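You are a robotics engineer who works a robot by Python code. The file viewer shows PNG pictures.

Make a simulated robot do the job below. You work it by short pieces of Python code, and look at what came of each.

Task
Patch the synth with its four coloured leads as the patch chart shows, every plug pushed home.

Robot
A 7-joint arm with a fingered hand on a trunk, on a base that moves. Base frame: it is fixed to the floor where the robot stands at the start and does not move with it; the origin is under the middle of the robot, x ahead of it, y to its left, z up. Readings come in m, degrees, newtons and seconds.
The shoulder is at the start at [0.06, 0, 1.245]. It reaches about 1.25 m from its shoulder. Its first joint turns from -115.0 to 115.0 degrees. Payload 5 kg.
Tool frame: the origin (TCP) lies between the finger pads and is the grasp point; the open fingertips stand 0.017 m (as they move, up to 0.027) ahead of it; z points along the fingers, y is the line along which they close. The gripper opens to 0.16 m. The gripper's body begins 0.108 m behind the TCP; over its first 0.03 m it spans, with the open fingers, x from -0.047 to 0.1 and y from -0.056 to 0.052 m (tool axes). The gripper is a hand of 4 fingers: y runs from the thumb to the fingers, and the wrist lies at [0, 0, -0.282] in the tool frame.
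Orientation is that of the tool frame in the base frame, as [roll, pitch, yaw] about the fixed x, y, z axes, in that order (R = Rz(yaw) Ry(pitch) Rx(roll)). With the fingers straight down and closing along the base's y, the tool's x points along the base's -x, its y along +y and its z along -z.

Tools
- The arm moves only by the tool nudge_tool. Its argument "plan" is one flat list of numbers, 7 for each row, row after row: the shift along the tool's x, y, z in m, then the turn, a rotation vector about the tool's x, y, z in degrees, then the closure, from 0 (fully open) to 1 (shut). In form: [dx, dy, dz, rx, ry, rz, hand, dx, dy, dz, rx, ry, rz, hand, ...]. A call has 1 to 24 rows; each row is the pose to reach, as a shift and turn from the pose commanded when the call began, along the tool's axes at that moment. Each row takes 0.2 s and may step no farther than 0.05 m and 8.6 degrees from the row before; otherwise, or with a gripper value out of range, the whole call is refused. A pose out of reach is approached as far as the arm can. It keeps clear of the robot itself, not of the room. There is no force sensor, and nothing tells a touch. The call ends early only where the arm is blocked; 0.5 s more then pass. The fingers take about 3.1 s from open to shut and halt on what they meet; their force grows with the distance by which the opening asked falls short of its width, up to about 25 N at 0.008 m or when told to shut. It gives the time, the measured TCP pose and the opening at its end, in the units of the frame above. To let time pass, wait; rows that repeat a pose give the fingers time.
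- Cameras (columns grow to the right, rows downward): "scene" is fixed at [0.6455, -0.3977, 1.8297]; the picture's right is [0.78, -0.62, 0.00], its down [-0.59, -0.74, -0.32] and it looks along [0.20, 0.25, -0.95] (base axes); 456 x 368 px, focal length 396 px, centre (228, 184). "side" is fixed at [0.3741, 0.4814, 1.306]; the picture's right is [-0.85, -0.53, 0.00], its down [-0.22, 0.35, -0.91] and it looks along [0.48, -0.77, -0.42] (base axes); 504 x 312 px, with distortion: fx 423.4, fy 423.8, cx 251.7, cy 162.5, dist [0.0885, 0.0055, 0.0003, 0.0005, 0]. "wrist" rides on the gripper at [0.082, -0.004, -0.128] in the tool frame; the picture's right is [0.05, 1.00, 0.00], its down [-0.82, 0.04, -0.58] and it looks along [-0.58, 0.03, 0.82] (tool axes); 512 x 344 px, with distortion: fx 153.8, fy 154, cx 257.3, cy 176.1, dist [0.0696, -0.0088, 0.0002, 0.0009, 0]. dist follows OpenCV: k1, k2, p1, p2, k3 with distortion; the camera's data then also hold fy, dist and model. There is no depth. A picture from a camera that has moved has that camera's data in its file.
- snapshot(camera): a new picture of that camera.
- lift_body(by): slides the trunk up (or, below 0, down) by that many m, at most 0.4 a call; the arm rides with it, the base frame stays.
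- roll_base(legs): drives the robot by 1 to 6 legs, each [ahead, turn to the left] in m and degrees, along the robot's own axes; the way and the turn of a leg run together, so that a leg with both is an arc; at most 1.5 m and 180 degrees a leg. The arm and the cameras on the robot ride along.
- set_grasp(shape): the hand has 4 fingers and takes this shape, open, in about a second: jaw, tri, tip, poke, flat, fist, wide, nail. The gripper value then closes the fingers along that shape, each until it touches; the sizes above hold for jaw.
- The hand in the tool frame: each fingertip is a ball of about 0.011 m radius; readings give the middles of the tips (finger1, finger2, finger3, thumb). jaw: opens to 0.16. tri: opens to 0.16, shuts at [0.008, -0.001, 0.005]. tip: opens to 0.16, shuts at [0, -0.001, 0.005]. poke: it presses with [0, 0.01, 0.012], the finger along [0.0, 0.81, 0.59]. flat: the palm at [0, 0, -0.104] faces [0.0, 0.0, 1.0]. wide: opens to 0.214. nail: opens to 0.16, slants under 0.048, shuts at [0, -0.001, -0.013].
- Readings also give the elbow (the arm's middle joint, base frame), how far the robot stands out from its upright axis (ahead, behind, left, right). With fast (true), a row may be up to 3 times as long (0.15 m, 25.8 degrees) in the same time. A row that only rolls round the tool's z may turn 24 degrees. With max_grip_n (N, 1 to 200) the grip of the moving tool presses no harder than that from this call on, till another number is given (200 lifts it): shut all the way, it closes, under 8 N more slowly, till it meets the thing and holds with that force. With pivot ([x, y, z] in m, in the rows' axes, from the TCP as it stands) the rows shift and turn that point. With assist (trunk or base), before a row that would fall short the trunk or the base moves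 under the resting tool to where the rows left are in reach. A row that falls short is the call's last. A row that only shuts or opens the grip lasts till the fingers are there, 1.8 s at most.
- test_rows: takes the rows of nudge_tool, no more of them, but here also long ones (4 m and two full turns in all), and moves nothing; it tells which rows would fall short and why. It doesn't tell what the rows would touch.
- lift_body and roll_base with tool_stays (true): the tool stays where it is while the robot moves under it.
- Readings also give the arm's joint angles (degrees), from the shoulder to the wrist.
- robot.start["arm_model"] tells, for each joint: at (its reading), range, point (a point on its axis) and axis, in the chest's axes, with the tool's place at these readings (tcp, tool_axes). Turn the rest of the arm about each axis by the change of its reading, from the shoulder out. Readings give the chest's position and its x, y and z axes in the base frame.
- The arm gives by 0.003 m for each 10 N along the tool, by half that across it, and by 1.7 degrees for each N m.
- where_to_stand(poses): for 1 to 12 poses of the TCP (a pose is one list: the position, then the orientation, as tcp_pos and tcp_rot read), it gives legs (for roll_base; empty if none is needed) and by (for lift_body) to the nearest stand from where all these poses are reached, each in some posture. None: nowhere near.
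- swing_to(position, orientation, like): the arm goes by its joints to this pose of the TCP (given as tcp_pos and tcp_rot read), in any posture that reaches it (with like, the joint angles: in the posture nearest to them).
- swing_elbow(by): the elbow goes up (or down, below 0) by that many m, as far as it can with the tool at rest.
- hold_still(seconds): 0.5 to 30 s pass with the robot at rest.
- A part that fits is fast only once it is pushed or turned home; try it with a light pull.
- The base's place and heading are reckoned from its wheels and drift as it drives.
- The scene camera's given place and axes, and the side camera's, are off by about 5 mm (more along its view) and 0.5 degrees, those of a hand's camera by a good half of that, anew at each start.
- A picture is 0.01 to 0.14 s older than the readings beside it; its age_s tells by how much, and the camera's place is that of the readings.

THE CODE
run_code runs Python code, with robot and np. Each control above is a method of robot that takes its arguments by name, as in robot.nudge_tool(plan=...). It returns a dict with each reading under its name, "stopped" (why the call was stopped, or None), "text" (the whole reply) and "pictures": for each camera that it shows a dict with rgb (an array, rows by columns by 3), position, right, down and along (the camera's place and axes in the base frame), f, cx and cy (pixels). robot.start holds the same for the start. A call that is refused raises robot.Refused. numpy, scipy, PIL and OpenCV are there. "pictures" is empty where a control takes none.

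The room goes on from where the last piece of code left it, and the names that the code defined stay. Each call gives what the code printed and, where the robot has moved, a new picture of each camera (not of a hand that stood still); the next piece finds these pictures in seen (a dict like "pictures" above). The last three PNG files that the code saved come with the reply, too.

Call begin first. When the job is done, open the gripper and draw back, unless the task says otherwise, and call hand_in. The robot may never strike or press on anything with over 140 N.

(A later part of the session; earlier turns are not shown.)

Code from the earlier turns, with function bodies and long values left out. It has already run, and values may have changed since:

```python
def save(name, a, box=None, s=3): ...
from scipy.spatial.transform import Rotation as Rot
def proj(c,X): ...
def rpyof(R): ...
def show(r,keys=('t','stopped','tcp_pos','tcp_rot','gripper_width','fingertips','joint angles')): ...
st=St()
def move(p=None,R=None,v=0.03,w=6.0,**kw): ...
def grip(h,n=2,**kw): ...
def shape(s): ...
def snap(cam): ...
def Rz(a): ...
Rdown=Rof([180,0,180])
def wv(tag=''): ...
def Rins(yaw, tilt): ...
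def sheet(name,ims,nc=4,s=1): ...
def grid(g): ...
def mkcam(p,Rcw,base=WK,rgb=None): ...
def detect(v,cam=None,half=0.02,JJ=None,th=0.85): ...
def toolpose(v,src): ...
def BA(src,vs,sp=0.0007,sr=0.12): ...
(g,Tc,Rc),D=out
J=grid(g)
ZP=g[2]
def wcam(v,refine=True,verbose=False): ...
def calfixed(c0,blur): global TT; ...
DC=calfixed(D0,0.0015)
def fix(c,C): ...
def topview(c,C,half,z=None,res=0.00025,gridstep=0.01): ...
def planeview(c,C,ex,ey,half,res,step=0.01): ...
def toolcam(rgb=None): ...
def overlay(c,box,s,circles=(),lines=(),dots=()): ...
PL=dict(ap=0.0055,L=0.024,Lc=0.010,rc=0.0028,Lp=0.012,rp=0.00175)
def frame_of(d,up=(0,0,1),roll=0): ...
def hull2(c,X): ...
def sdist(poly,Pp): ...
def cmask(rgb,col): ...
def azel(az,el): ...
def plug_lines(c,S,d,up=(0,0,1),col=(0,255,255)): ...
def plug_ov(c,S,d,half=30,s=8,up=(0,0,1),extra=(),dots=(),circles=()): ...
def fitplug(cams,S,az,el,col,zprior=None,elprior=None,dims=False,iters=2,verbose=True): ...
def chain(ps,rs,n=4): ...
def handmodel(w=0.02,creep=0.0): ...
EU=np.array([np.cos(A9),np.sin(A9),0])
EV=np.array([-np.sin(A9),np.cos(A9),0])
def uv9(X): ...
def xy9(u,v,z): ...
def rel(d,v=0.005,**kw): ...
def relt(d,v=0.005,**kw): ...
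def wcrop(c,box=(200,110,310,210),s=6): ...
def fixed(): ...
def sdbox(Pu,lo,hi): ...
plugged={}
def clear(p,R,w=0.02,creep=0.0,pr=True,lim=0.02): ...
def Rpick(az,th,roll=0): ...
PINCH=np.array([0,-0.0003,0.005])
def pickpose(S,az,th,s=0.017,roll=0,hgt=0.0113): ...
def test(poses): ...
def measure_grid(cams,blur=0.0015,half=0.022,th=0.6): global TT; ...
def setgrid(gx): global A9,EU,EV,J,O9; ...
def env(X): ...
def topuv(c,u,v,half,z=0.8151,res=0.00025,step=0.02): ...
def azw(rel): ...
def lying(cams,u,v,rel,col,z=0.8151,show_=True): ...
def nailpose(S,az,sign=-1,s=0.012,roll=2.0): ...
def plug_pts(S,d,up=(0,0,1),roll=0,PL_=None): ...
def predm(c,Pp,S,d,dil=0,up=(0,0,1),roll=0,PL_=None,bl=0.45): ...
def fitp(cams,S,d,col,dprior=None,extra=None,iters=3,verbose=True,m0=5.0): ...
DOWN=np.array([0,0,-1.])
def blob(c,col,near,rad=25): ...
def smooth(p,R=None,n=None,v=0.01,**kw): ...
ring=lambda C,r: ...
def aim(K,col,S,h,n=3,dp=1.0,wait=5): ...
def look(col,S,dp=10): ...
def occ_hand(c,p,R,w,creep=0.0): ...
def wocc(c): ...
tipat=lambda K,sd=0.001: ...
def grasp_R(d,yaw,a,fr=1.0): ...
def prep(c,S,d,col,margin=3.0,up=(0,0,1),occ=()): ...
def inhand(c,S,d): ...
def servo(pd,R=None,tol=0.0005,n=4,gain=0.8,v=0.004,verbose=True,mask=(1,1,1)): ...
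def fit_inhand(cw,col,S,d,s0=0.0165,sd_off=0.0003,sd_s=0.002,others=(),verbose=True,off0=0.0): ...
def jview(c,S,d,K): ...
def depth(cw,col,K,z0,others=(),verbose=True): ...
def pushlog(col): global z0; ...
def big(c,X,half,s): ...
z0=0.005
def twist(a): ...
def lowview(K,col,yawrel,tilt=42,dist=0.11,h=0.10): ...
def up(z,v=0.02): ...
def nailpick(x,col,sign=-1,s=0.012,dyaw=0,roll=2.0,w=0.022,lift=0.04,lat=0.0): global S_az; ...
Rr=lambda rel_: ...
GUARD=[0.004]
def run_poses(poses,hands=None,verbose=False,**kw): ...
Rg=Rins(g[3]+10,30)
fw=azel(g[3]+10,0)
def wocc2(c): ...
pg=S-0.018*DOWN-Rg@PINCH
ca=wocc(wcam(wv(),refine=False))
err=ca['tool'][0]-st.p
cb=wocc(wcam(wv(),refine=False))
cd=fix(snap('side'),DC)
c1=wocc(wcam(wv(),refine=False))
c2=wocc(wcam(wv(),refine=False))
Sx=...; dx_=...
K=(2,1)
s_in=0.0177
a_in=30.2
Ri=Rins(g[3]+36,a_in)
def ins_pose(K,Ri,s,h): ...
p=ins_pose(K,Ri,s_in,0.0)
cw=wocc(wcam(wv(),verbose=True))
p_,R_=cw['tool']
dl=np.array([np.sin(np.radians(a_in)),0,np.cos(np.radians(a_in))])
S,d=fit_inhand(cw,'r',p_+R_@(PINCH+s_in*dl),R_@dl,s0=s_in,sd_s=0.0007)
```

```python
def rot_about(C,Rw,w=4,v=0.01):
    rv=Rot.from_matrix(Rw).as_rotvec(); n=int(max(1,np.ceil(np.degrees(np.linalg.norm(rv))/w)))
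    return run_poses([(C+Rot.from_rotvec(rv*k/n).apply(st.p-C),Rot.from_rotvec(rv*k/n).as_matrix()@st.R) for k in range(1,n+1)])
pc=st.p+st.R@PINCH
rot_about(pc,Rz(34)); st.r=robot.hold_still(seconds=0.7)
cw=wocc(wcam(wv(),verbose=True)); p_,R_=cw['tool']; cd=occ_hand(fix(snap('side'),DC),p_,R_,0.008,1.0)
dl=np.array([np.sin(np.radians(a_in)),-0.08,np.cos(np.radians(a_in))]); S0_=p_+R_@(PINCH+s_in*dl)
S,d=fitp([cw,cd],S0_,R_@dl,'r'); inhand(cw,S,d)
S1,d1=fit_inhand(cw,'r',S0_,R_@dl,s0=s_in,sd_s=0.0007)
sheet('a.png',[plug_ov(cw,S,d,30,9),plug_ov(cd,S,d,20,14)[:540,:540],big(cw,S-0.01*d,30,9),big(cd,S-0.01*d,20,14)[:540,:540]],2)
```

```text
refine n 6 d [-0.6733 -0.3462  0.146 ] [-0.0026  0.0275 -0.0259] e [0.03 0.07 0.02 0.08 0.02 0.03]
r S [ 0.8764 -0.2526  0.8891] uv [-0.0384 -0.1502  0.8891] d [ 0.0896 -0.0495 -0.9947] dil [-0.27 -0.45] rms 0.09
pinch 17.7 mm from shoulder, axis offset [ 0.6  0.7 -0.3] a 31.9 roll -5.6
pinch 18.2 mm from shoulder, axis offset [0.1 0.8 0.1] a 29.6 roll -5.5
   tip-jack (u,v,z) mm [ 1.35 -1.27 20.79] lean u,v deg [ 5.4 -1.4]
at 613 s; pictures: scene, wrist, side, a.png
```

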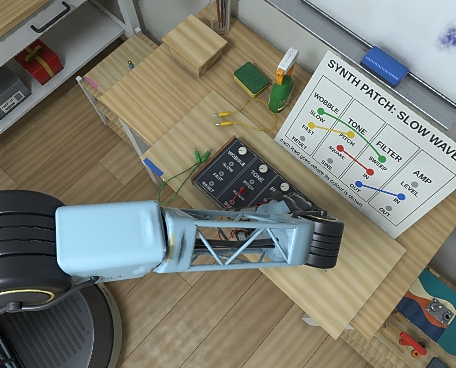

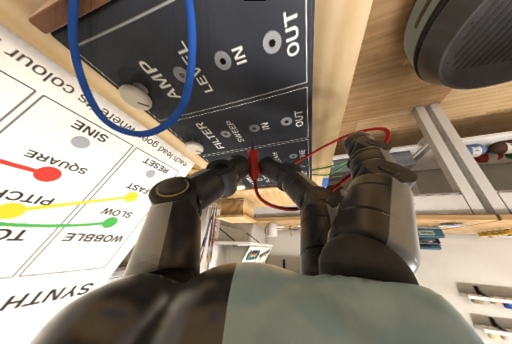

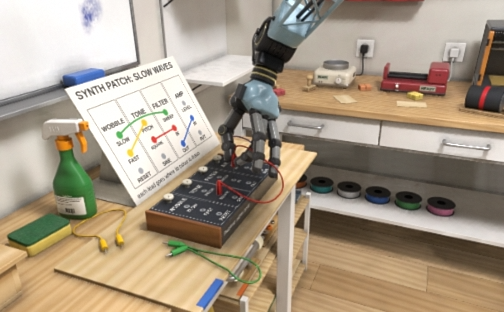

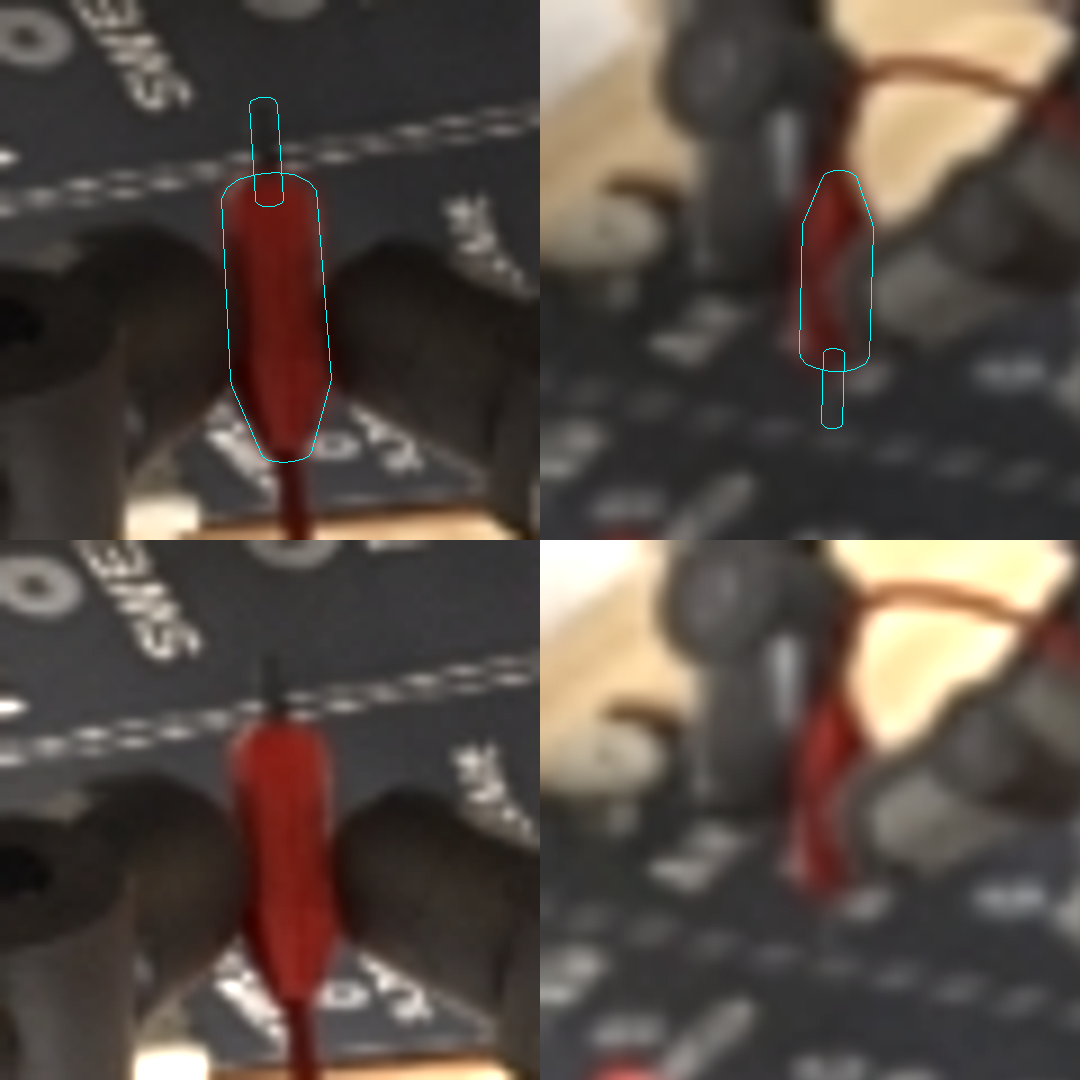

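```python
PL['Lp']=0.014
def dl_of(a,roll): return np.array([np.sin(np.radians(a))*np.cos(np.radians(roll)),np.sin(np.radians(roll)),np.cos(np.radians(a))*np.cos(np.radians(roll))])
dl=dl_of(30.3,-4.3); Sl=PINCH+np.array([0.0002,0.0008,0])+0.0178*dl
def upright():
    return Rot.align_vectors([DOWN],[st.R@dl])[0].as_matrix()@st.R
def tip_pose(K,R,h): return J[K]+[0,0,h]-R@(Sl+PL['Lp']*dl)
def held(cw): p_,R_=cw['tool']; return p_+R_@Sl,R_@dl
def jview(c,S,d,K):
    u=proj(c,J[K]+[0,0,0.012]).astype(int); box=(u[0]-20,u[1]-22,u[0]+20,u[1]+30)
    raw=overlay(c,box,10).astype(float); k=255/np.percentile(raw,97)
    return np.concatenate([overlay(c,box,10,lines=plug_lines(c,S,d)+[ring(J[K],0.006)]),np.clip(raw*k,0,255).astype(np.uint8)],0)
Ri=upright(); p=tip_pose(K,Ri,0.003); clear(p,Ri,0.008,1)
move(p+[0,0,0.008],Ri,v=0.005,w=3); st.r=robot.hold_still(seconds=0.5); ca=wcam(wv()); err=ca['tool'][0]-st.p
move(p-err,v=0.003); st.r=robot.hold_still(seconds=0.5)
cb=servo(p,tol=0.0004)
Sx,dx_=held(cb); fit_inhand(wocc(cb),'r',Sx,dx_,s0=0.0178,sd_s=0.0005)
sheet('a.png',[jview(cc,*held(cc),K) for cc in (ca,cb)],2)
```

```text
{}
servo 2 left [ 0.11  0.07 -0.11] n 6
pinch 18.5 mm from shoulder, axis offset [0.1 0.6 0. ] a 29.3 roll -6.1
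   tip-jack (u,v,z) mm [1.31 0.2  2.44] lean u,v deg [2.1 0.3]
at 618 s; pictures: scene, wrist, side, a.png
```

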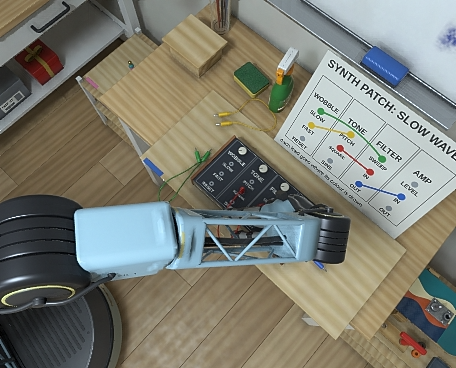

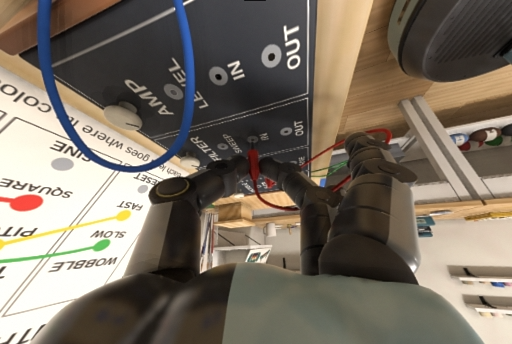

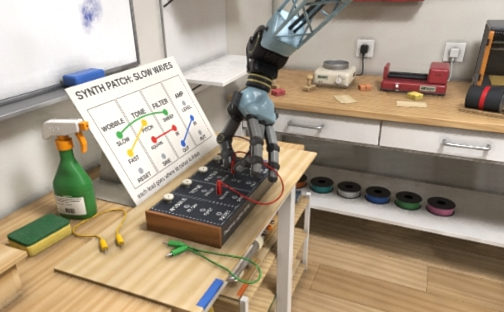

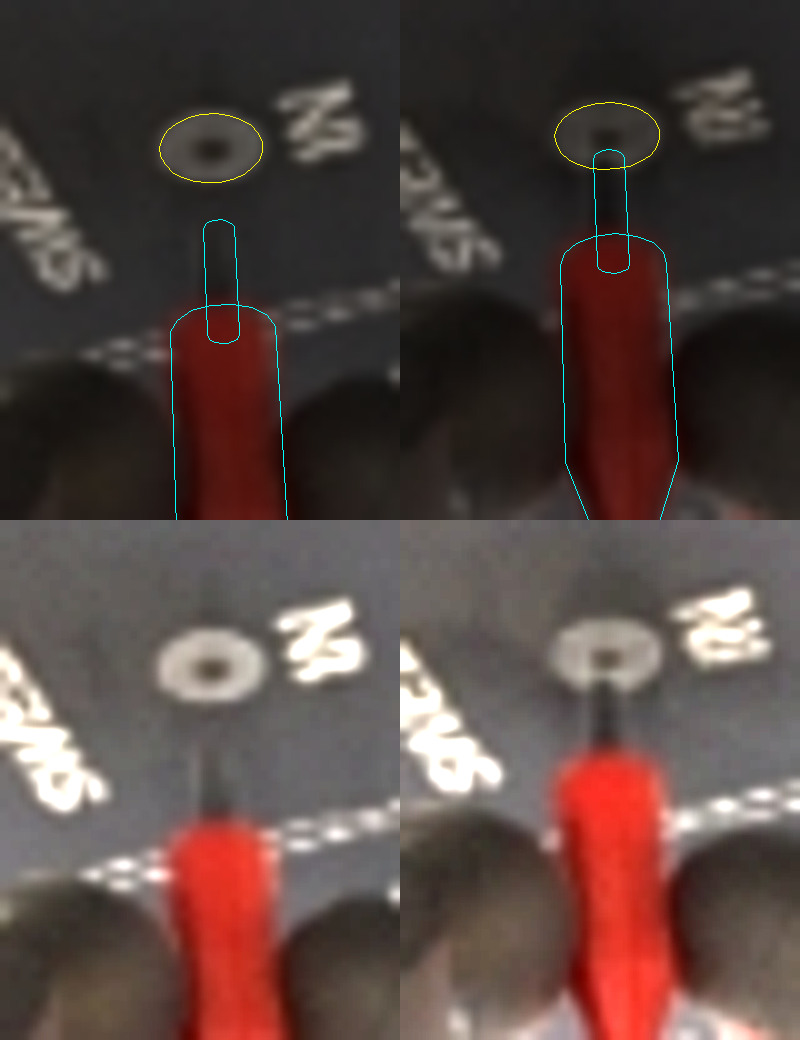

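```python
ims=[]; e0=cb['tool'][0]-st.p
def step(dz,col):
    rel([0,0,-dz],0.002); st.r=robot.hold_still(seconds=0.5); cw=wocc(wcam(wv())); Sx,dx_=held(cw)
    print('give',((cw['tool'][0]-st.p-e0)*1000).round(1),'rigid tip',((uv9(Sx+PL['Lp']*dx_)-uv9(J[K]))*1000).round(1),st.r['gripper_width']); fit_inhand(cw,col,Sx,dx_,s0=0.0178,sd_s=0.002); ims.append(jview(cw,Sx,dx_,K)); return cw
for dz in (0.003,0.002,0.002): cw=step(dz,'r')
sheet('a.png',ims,4)
```

```text
give [-0.6  0.5  0.1] rigid tip [-0.6  0.5  0.2] 0.0086
pinch 18.6 mm from shoulder, axis offset [0.  0.6 0. ] a 29.5 roll -5.9
   tip-jack (u,v,z) mm [ 0.71  0.75 -0.58] lean u,v deg [1.9 0.3]
give [-1.1  0.8  0.3] rigid tip [-1.   0.9 -1.6] 0.0086
pinch 18.5 mm from shoulder, axis offset [0.  0.6 0.1] a 29.4 roll -6.0
   tip-jack (u,v,z) mm [ 0.29  1.16 -2.26] lean u,v deg [2.1 0.3]
give [-0.4  0.9  0.7] rigid tip [-0.3  0.9 -3.2] 0.0086
pinch 18.1 mm from shoulder, axis offset [0.  0.7 0.1] a 32.8 roll -5.6
   tip-jack (u,v,z) mm [ 0.03 -0.55 -3.43] lean u,v deg [ 0.4 -2.8]
at 622 s; pictures: scene, wrist, side, a.png
```

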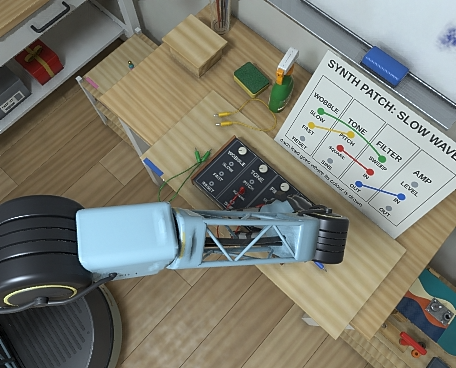

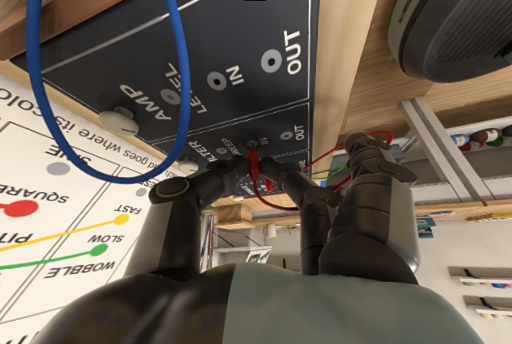

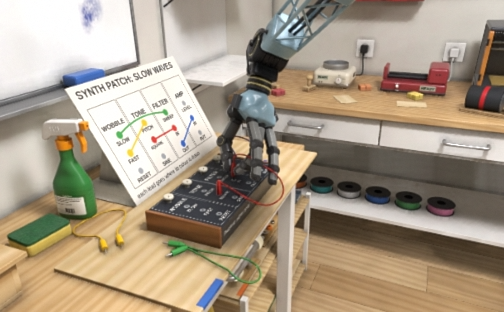

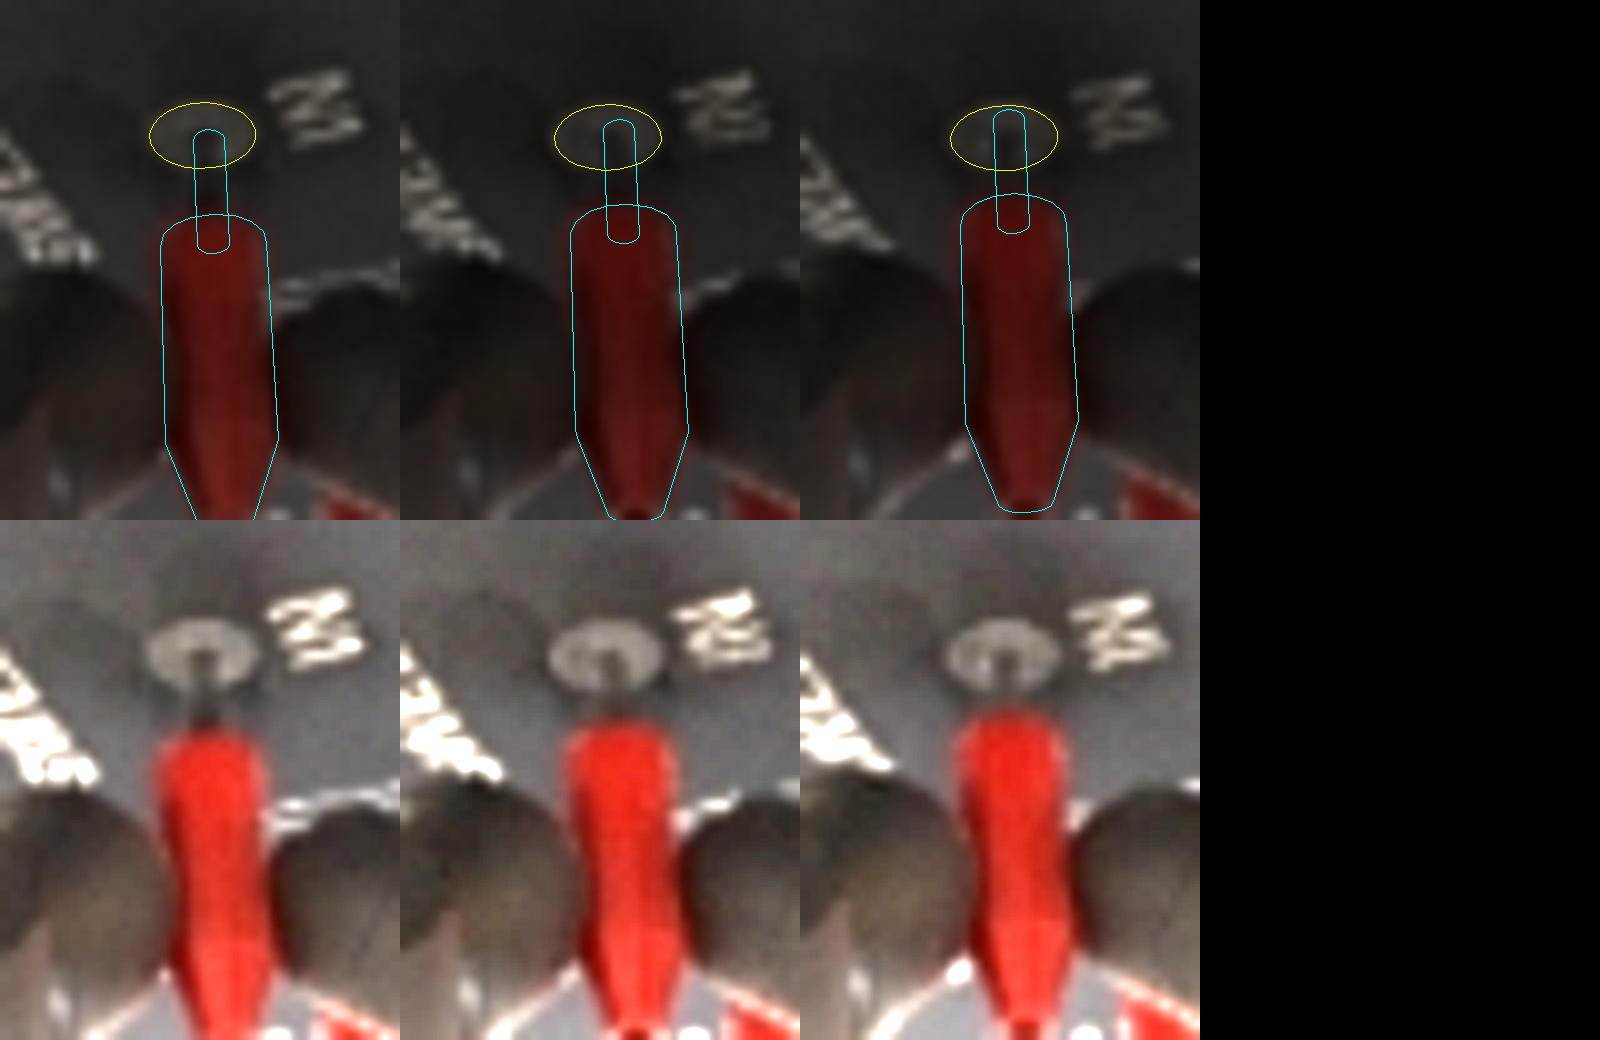

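```python
ims=[]
grip(1.0,2,max_grip_n=22)
def pushhome(col,nmax=9,dz=0.003,gmax=0.008,zstart=0.011,twist_=True):
    global z0
    z0=zstart; zref=None; hist=[]
    for i in range(nmax):
        st.r=robot.hold_still(seconds=0.5); cw=wocc(wcam(wv())); S,d=depth(cw,col,K,z0); z0=S[2]-ZP
        pp=cw['tool'][0]+cw['tool'][1]@PINCH; lat=(pp-J[K]-pin_off)*[1,1,0]; give=(cw['tool'][0]-st.p-e0)[2]
        print('give %.1f'%(give*1000),'pinch uvz',((uv9(pp)-uv9(J[K]))*1000).round(1),'shoulder %.1f'%(z0*1000),'w',st.r['gripper_width'],'n',cw['n']); ims.append(jview(cw,S,d,K)[520:]); hist.append((give,pp[2],z0))
        if give>gmax or (z0<0.0015 and give>0.004) or i==nmax-1: break
        rel(-0.7*lat+[0,0,-dz],0.004)
    return cw,give
pin_off=-(st.R@np.array([0.0002,0.0008,0]))*[1,1,0]
cw,give=pushhome('r')
sheet('a.png',ims,5)
```

```text
give 0.4 pinch uvz [ 0.5  0.8 28.4] shoulder 10.9 w 0.0086 n 4
give 0.8 pinch uvz [ 0.9  0.4 25.8] shoulder 8.5 w 0.0088 n 4
give 0.6 pinch uvz [ 0.8  0.4 22.5] shoulder 5.4 w 0.0088 n 4
give 2.3 pinch uvz [ 1.   0.  21.2] shoulder 4.2 w 0.0089 n 5
give 4.1 pinch uvz [ 0.8  0.  20.1] shoulder 3.3 w 0.009 n 4
give 3.5 pinch uvz [ 1.  -0.5 16.5] shoulder -1.6 w 0.009 n 3
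give 6.1 pinch uvz [ 1.  -0.3 16.1] shoulder -1.4 w 0.0091 n 4
at 629 s; pictures: scene, wrist, side, a.png
```

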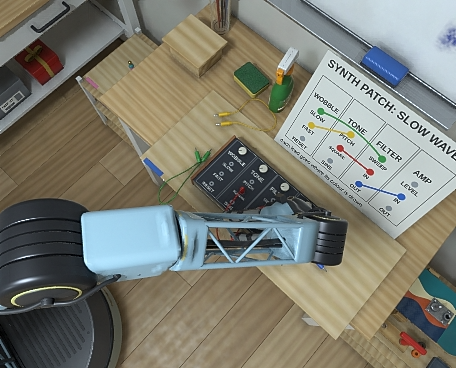

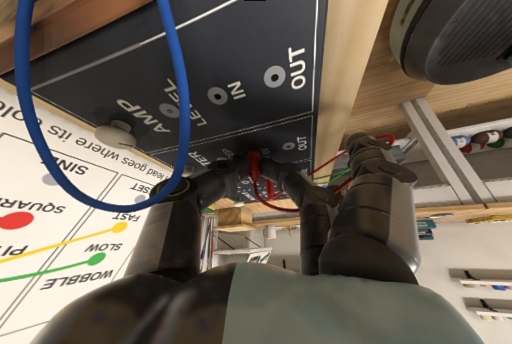

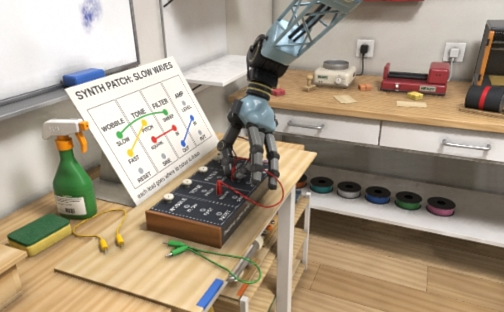

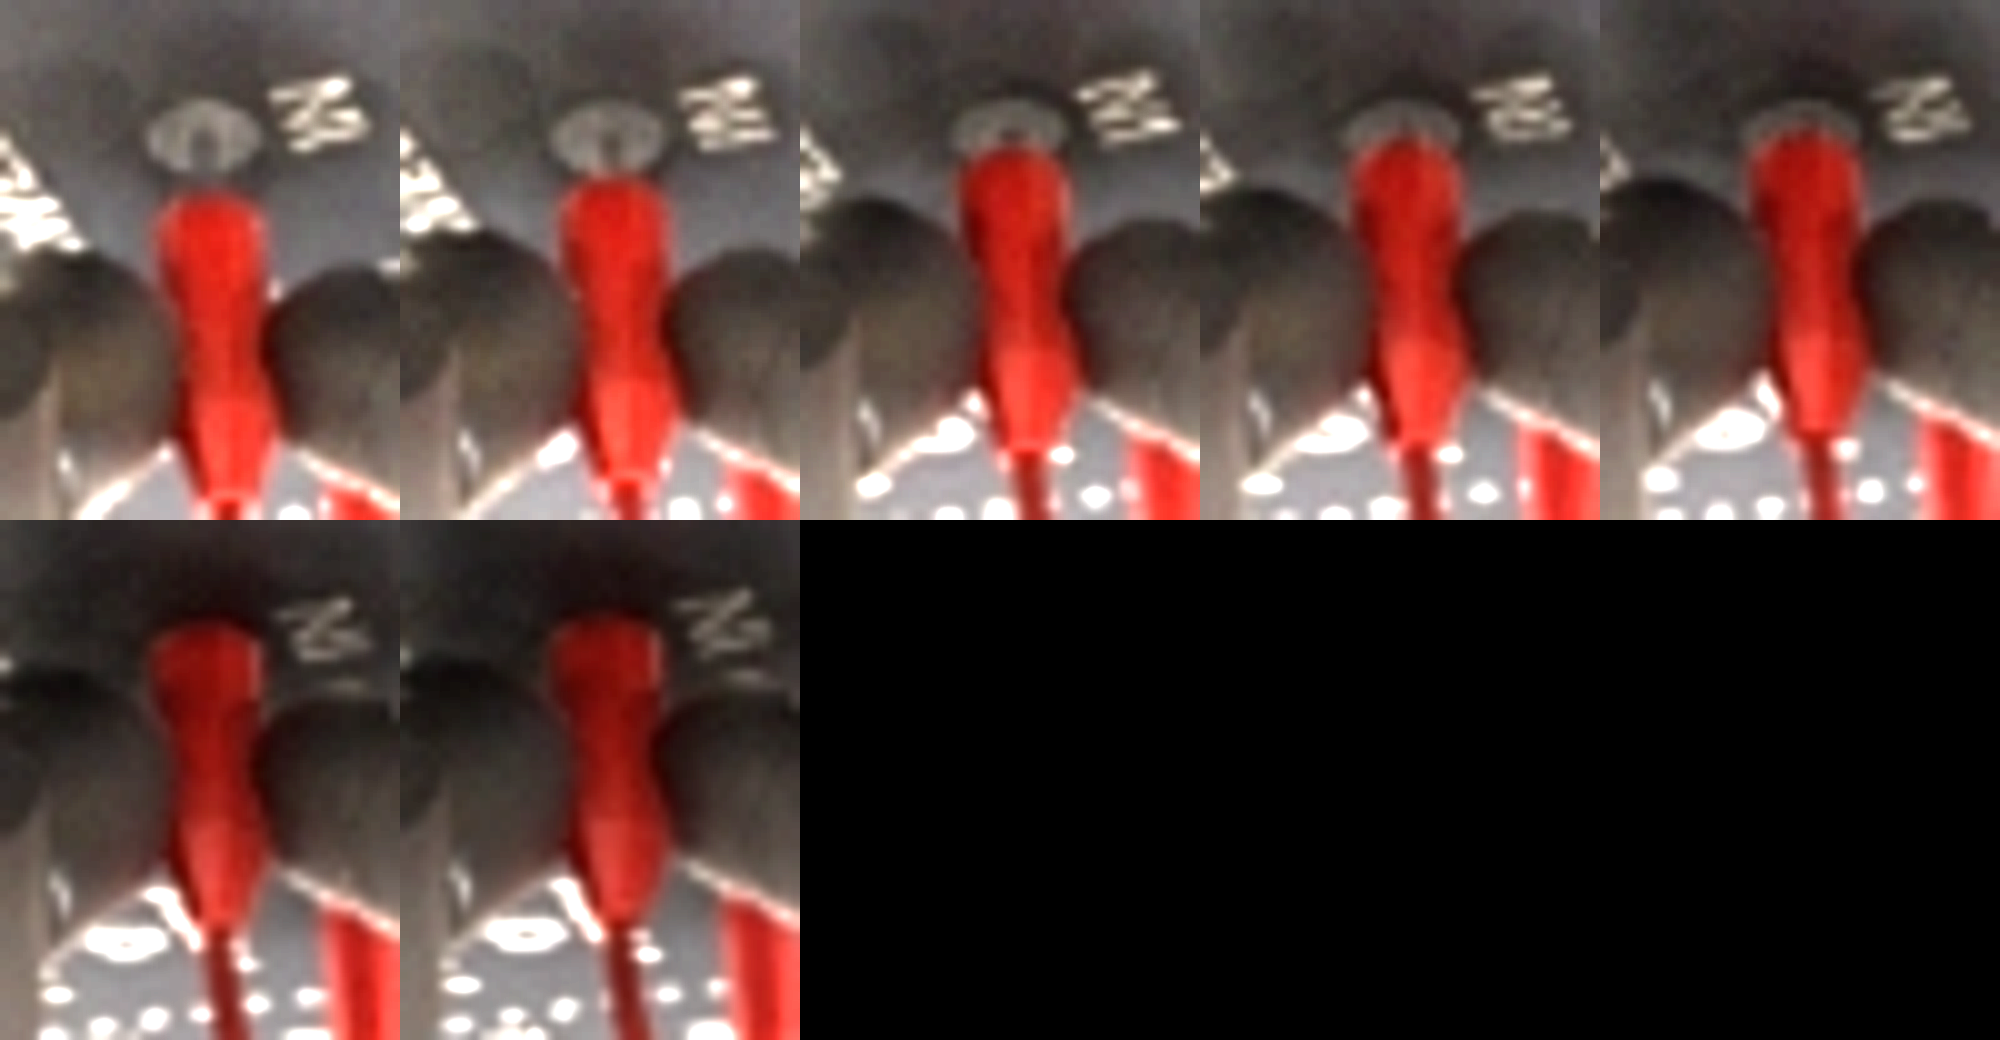

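```python
def release(give,w=0.028):
    rel([0,0,give-0.0005],0.003); grip(1-w/0.16,2,max_grip_n=200)
release(give); plugged[K]='r'
rel([0,0,0.012],0.004); relt([0,0,-0.04],0.006); s1=snap('side'); c1=wv()
relt([0,0,-0.05],0.008); s2=snap('side'); c2=wv()
sheet('a.png',[s['rgb'][60:260,140:380] for s in (s1,s2)]+[cc['rgb'][60:260,180:420] for cc in (c1,c2)],4,2)
```

```text
at 636 s; pictures: scene, wrist, side, a.png
```

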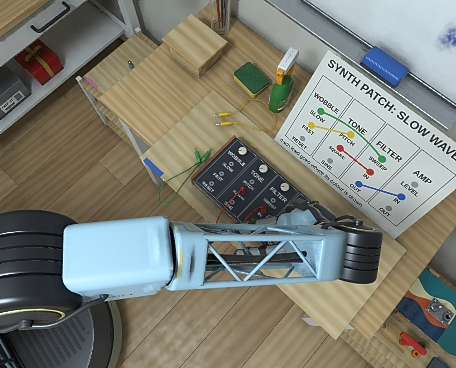

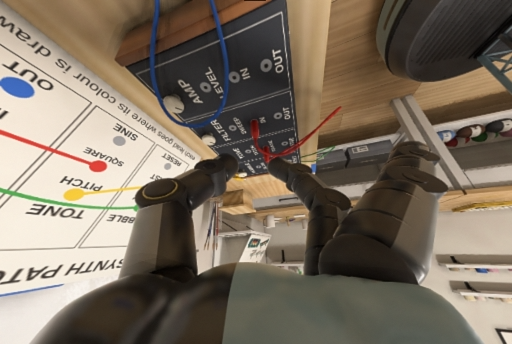

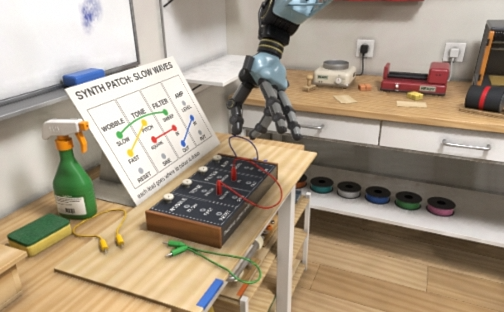

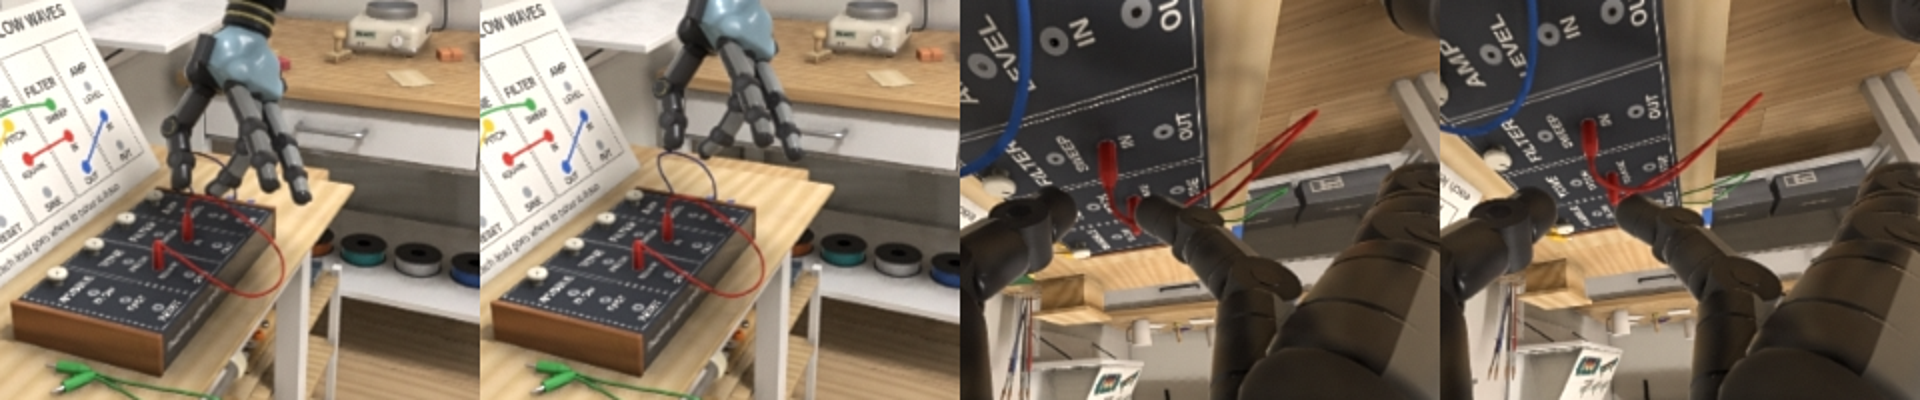

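```python
up(1.05); show(st.r,('joint angles',))
move(xy9(-0.12,-0.1,1.08),Rins(g[3]+10,35)); show(st.r,('joint angles',))
r=robot.swing_to(position=[float(v) for v in xy9(-0.10,0.05,1.08)],orientation=[float(v) for v in rpyof(Rr(0))],like=[10,45,12,85,-12,50,-88]); st.r=r; st.p=xy9(-0.10,0.05,1.08); st.R=Rr(0); show(r)
grip(0.5,2); move(xy9(0.04,0.13,0.93)); st.r=robot.hold_still(seconds=0.5)
c=wcam(wv(),verbose=True); cs,cd=fixed(); gx=measure_grid([cs,cd])
save('a.png',topuv(c,0.0,0.12,0.15,res=0.0003),None,1)
```

```text
{'joint angles': [24.5, 65.2, -11.8, 46.0, -142.2, -86.1, -26.7]}
{'joint angles': [17.7, 33.3, -9.2, 107.8, -110.3, -29.9, -12.4]}
{'t': 645.0, 'stopped': None, 'tcp_pos': [0.786, -0.0637, 1.08], 'tcp_rot': [-179.9, 0.1, -171.6], 'gripper_width': 0.0282, 'fingertips': [[0.0298, 0.1235, -0.0149], [0.0007, 0.025, 0.0072], [-0.0298, 0.1241, -0.0146], [-0.0006, -0.0267, 0.0035]], 'joint angles': [15.4, 38.6, 15.0, 90.5, -11.7, 52.4, -94.8]}
refine n 3 d [-0.8858  0.2341 -0.1821] [ 0.0103  0.022  -0.0376] e [0.07 0.05 0.01]
[11, 9] [ 0.8923 -0.0986  8.4624] delta [ 0.1778 -0.221 ] -0.019146454415702507 rms 0.06644284432675715 max 0.26494184003911414
at 649 s; pictures: scene, wrist, side, a.png
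```

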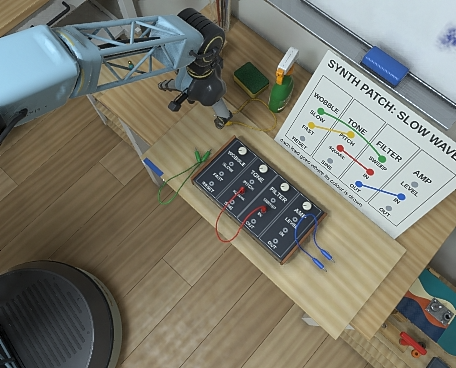

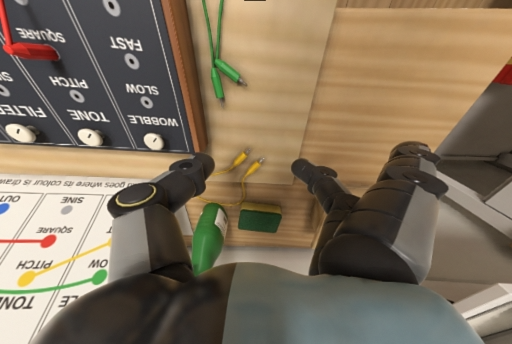

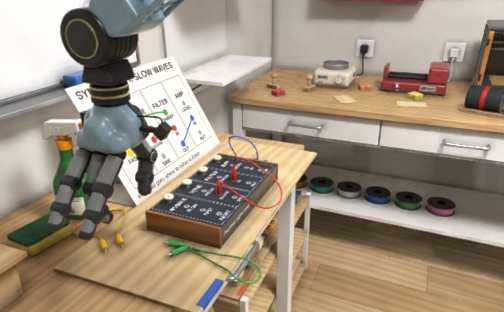

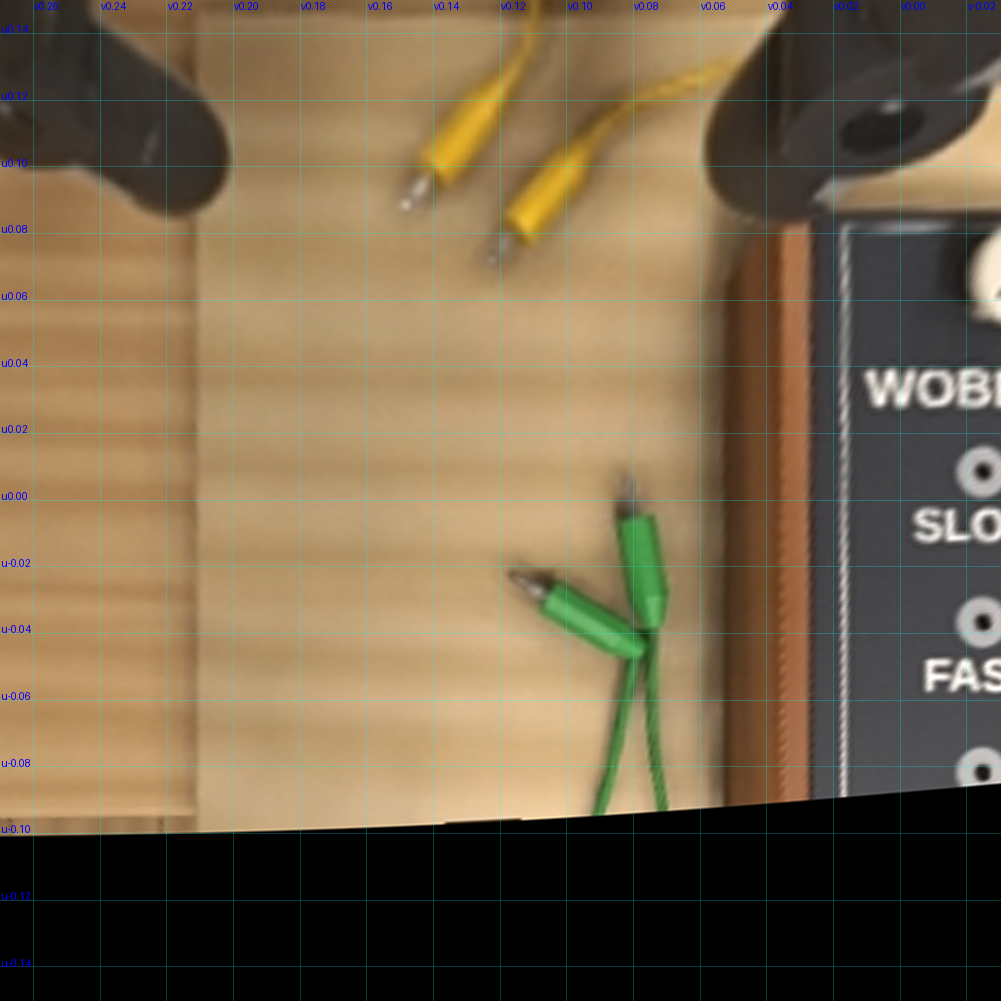

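```python
xg=lying([c],-0.030,0.104,60,'g')
def cagepose(x,s=0.009,sign=-1):
    R=Rz(x[3]+(0 if sign<0 else 180))@Rdown; p=x[:3]-s*azel(x[3],0); p[2]=x[2]+0.0155; return p+R[:,1]*0.0005,R
p,R=cagepose(xg); clear(p,R,0.003)
grip(0.975,2); move(p+[0,0,0.07],R); move(p+[0,0,0.015],R,v=0.01); st.r=robot.hold_still(seconds=0.5)
c1=wcam(wv()); err=c1['tool'][0]-st.p; print(err*1000)
move(p-err,R,v=0.003); st.r=robot.hold_still(seconds=0.5); c2=wcam(wv()); print((c2['tool'][0]-p)*1000,st.r['gripper_width'],st.r['fingertips'])
rel(0.015*azel(xg[3]+80,0),0.004); c3=wcam(wv())
sheet('a.png',[wcrop(cc,(190,110,320,220),5) for cc in (c1,c2,c3)],3)
```

```text
g S [0.848  0.0016 0.8151] az,el,dil [67.6824  0.0062 -0.3869] [] rms 0.151
   uv [-0.0289  0.1054  0.8151] rel 59.20081959978999
{'thumbtip': (4.8, 'board'), 'fingtip': (4.8, 'board'), 'thumb': (12.7, 'synth'), 'fing': (17.6, 'board')}
[ 0.2729 -0.3577 -0.0055]
[-1.4023 -0.2657 -0.6219] 0.0048 [[0.0301, 0.1238, -0.0137], [-0.0003, 0.0132, 0.005], [-0.0297, 0.1254, -0.0152], [0.0005, -0.0146, 0.0045]]
at 660 s; pictures: scene, wrist, side, a.png
```

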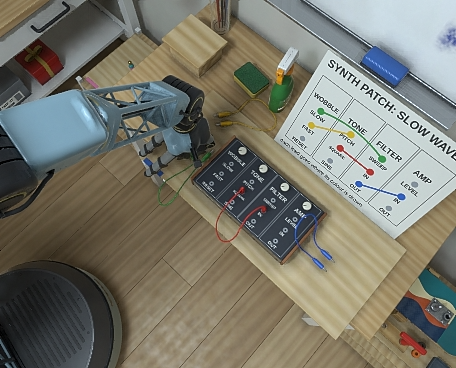

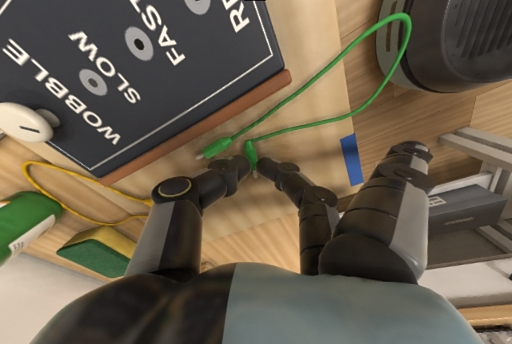

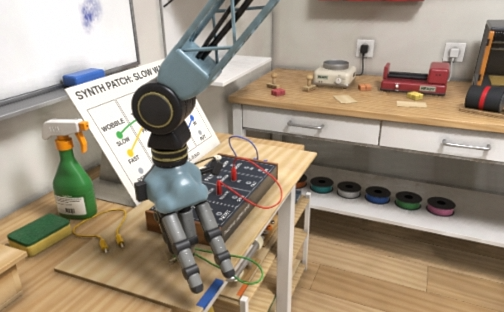

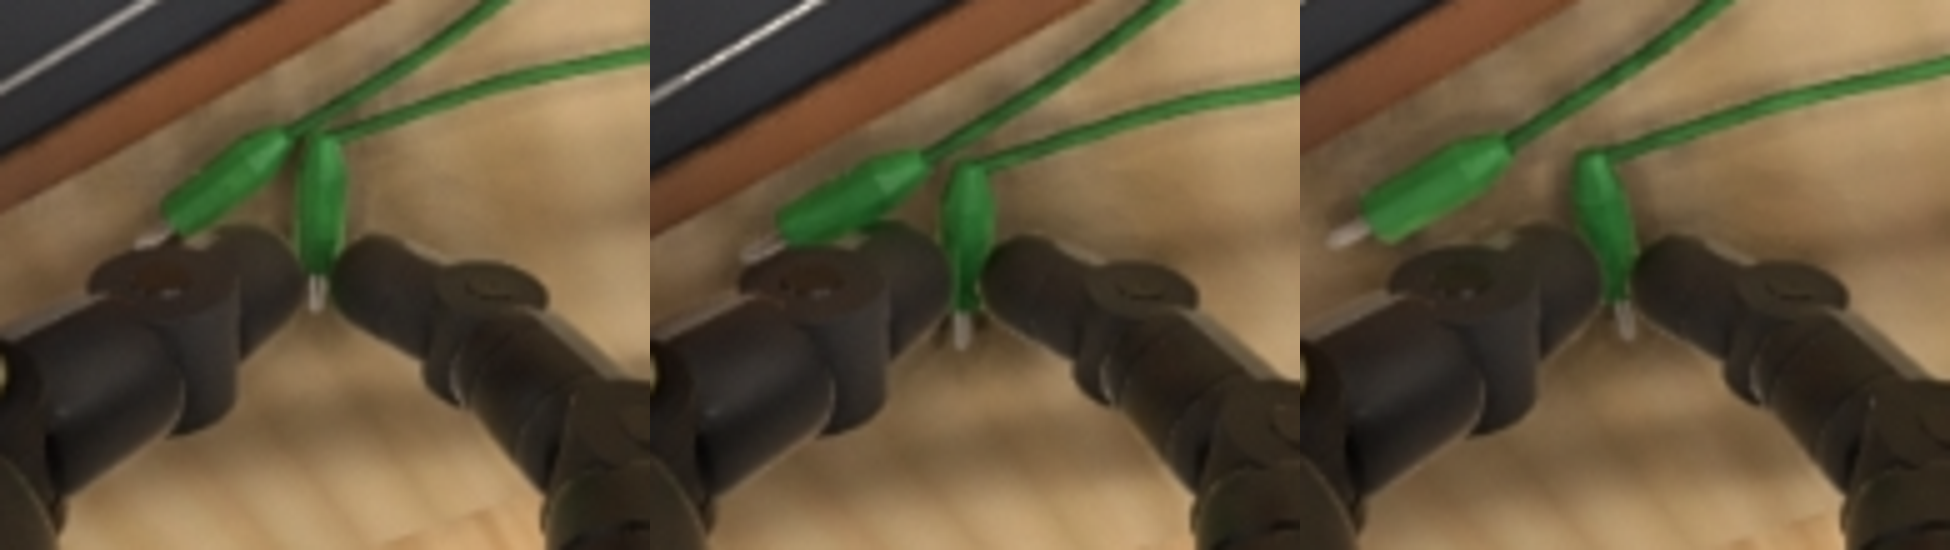

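```python
relt([0.003,0,0]); grip(1.0,1,max_grip_n=4); c1=wv()
tg=xy9(-0.048,0.165,st.p[2]); GUARD[0]=0.0
move((st.p+tg)/2,Rr(40),v=0.005,w=4); c2=wv()
move(tg,Rr(15),v=0.005,w=4); c3=wv()
grip(0.87,2,max_grip_n=200); rel([0,0,0.05],0.01); GUARD[0]=0.004
shape('nail'); grip(1-0.06/0.16,2); move(xy9(0.0,0.16,0.90),Rr(0)); st.r=robot.hold_still(seconds=0.5)
c=wcam(wv(),verbose=True); save('b.png',topuv(c,-0.05,0.13,0.12,res=0.0003),None,1)
sheet('a.png',[wcrop(cc,(190,110,320,220),4) for cc in (c1,c2,c3)],3)
```

```text
refine n 4 d [-0.6339  0.2571 -0.5174] [ 0.03    0.0111 -0.0349] e [0.03 0.02 0.01 0.01]
at 674 s; pictures: scene, wrist, side, b.png, a.png
```

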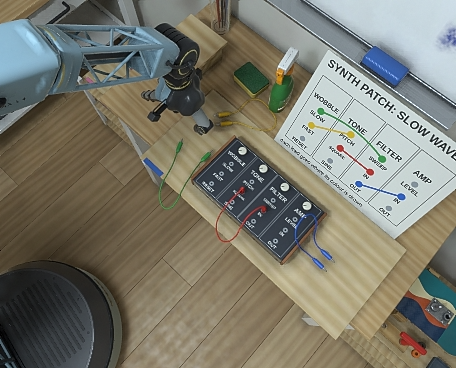

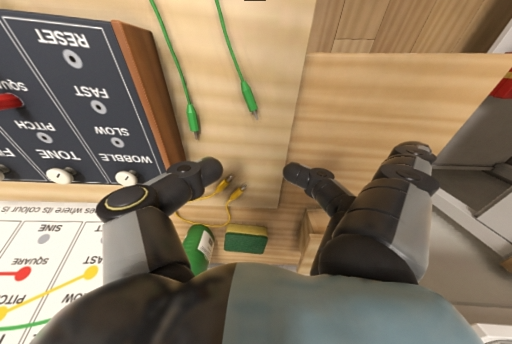

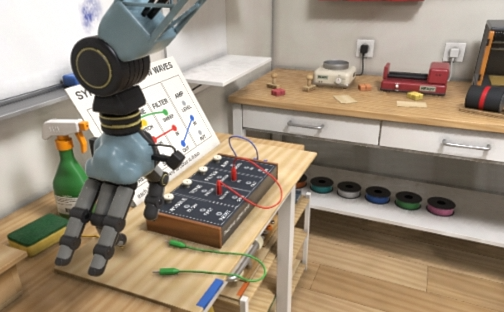

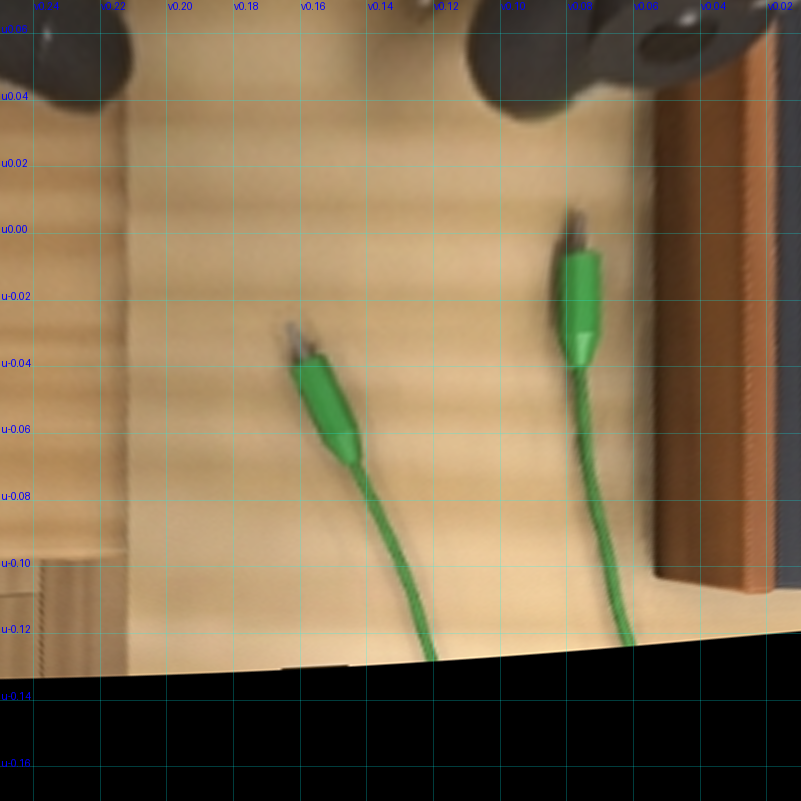

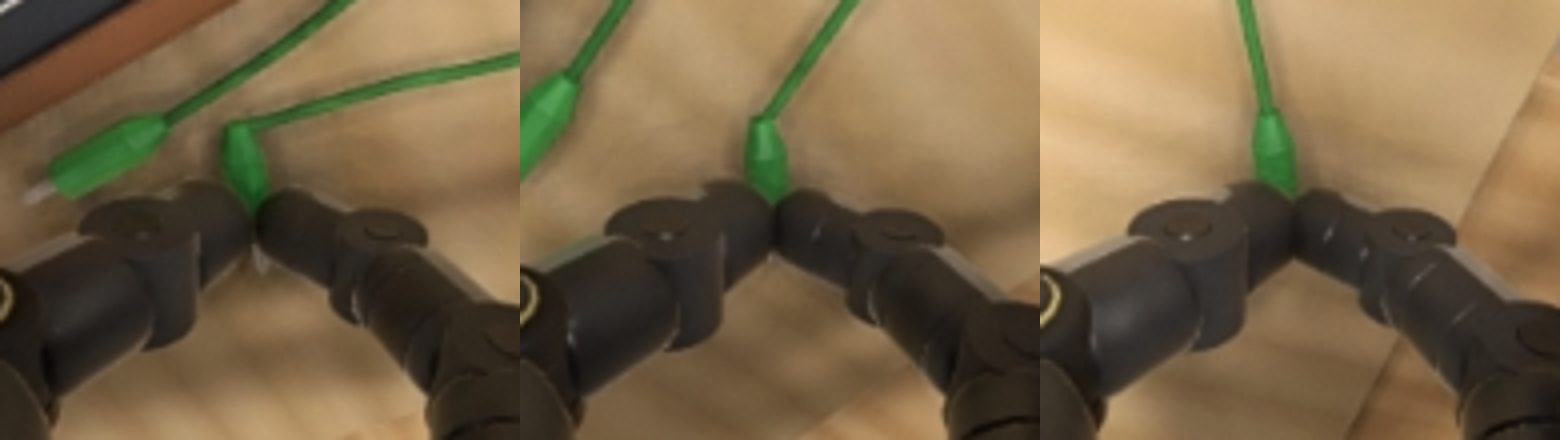

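```python
x=lying([c],-0.039,0.157,24,'g')
nailpick(x,'g',s=0.012)
```

```text
g S [0.8305 0.0522 0.8151] az,el,dil [33.7516 -0.0169 -0.4884] [] rms 0.064
   uv [-0.0388  0.158   0.8151] rel 25.27001744876869
err [-0.6742 -0.9448 -0.6354] n 1
down [2.1098 0.199  0.8693]
0.0061 [[0.0296, 0.1189, -0.0107], [0.0001, 0.0108, -0.0133], [-0.0301, 0.1197, -0.0099], [-0.0001, -0.0171, -0.0139]]
0.0047 [[0.0295, 0.1, 0.0024], [0.0005, 0.0114, -0.0116], [-0.0297, 0.0995, 0.0022], [0.0001, -0.0158, -0.0144]]
at 685 s; pictures: scene, wrist, side, a.png
```

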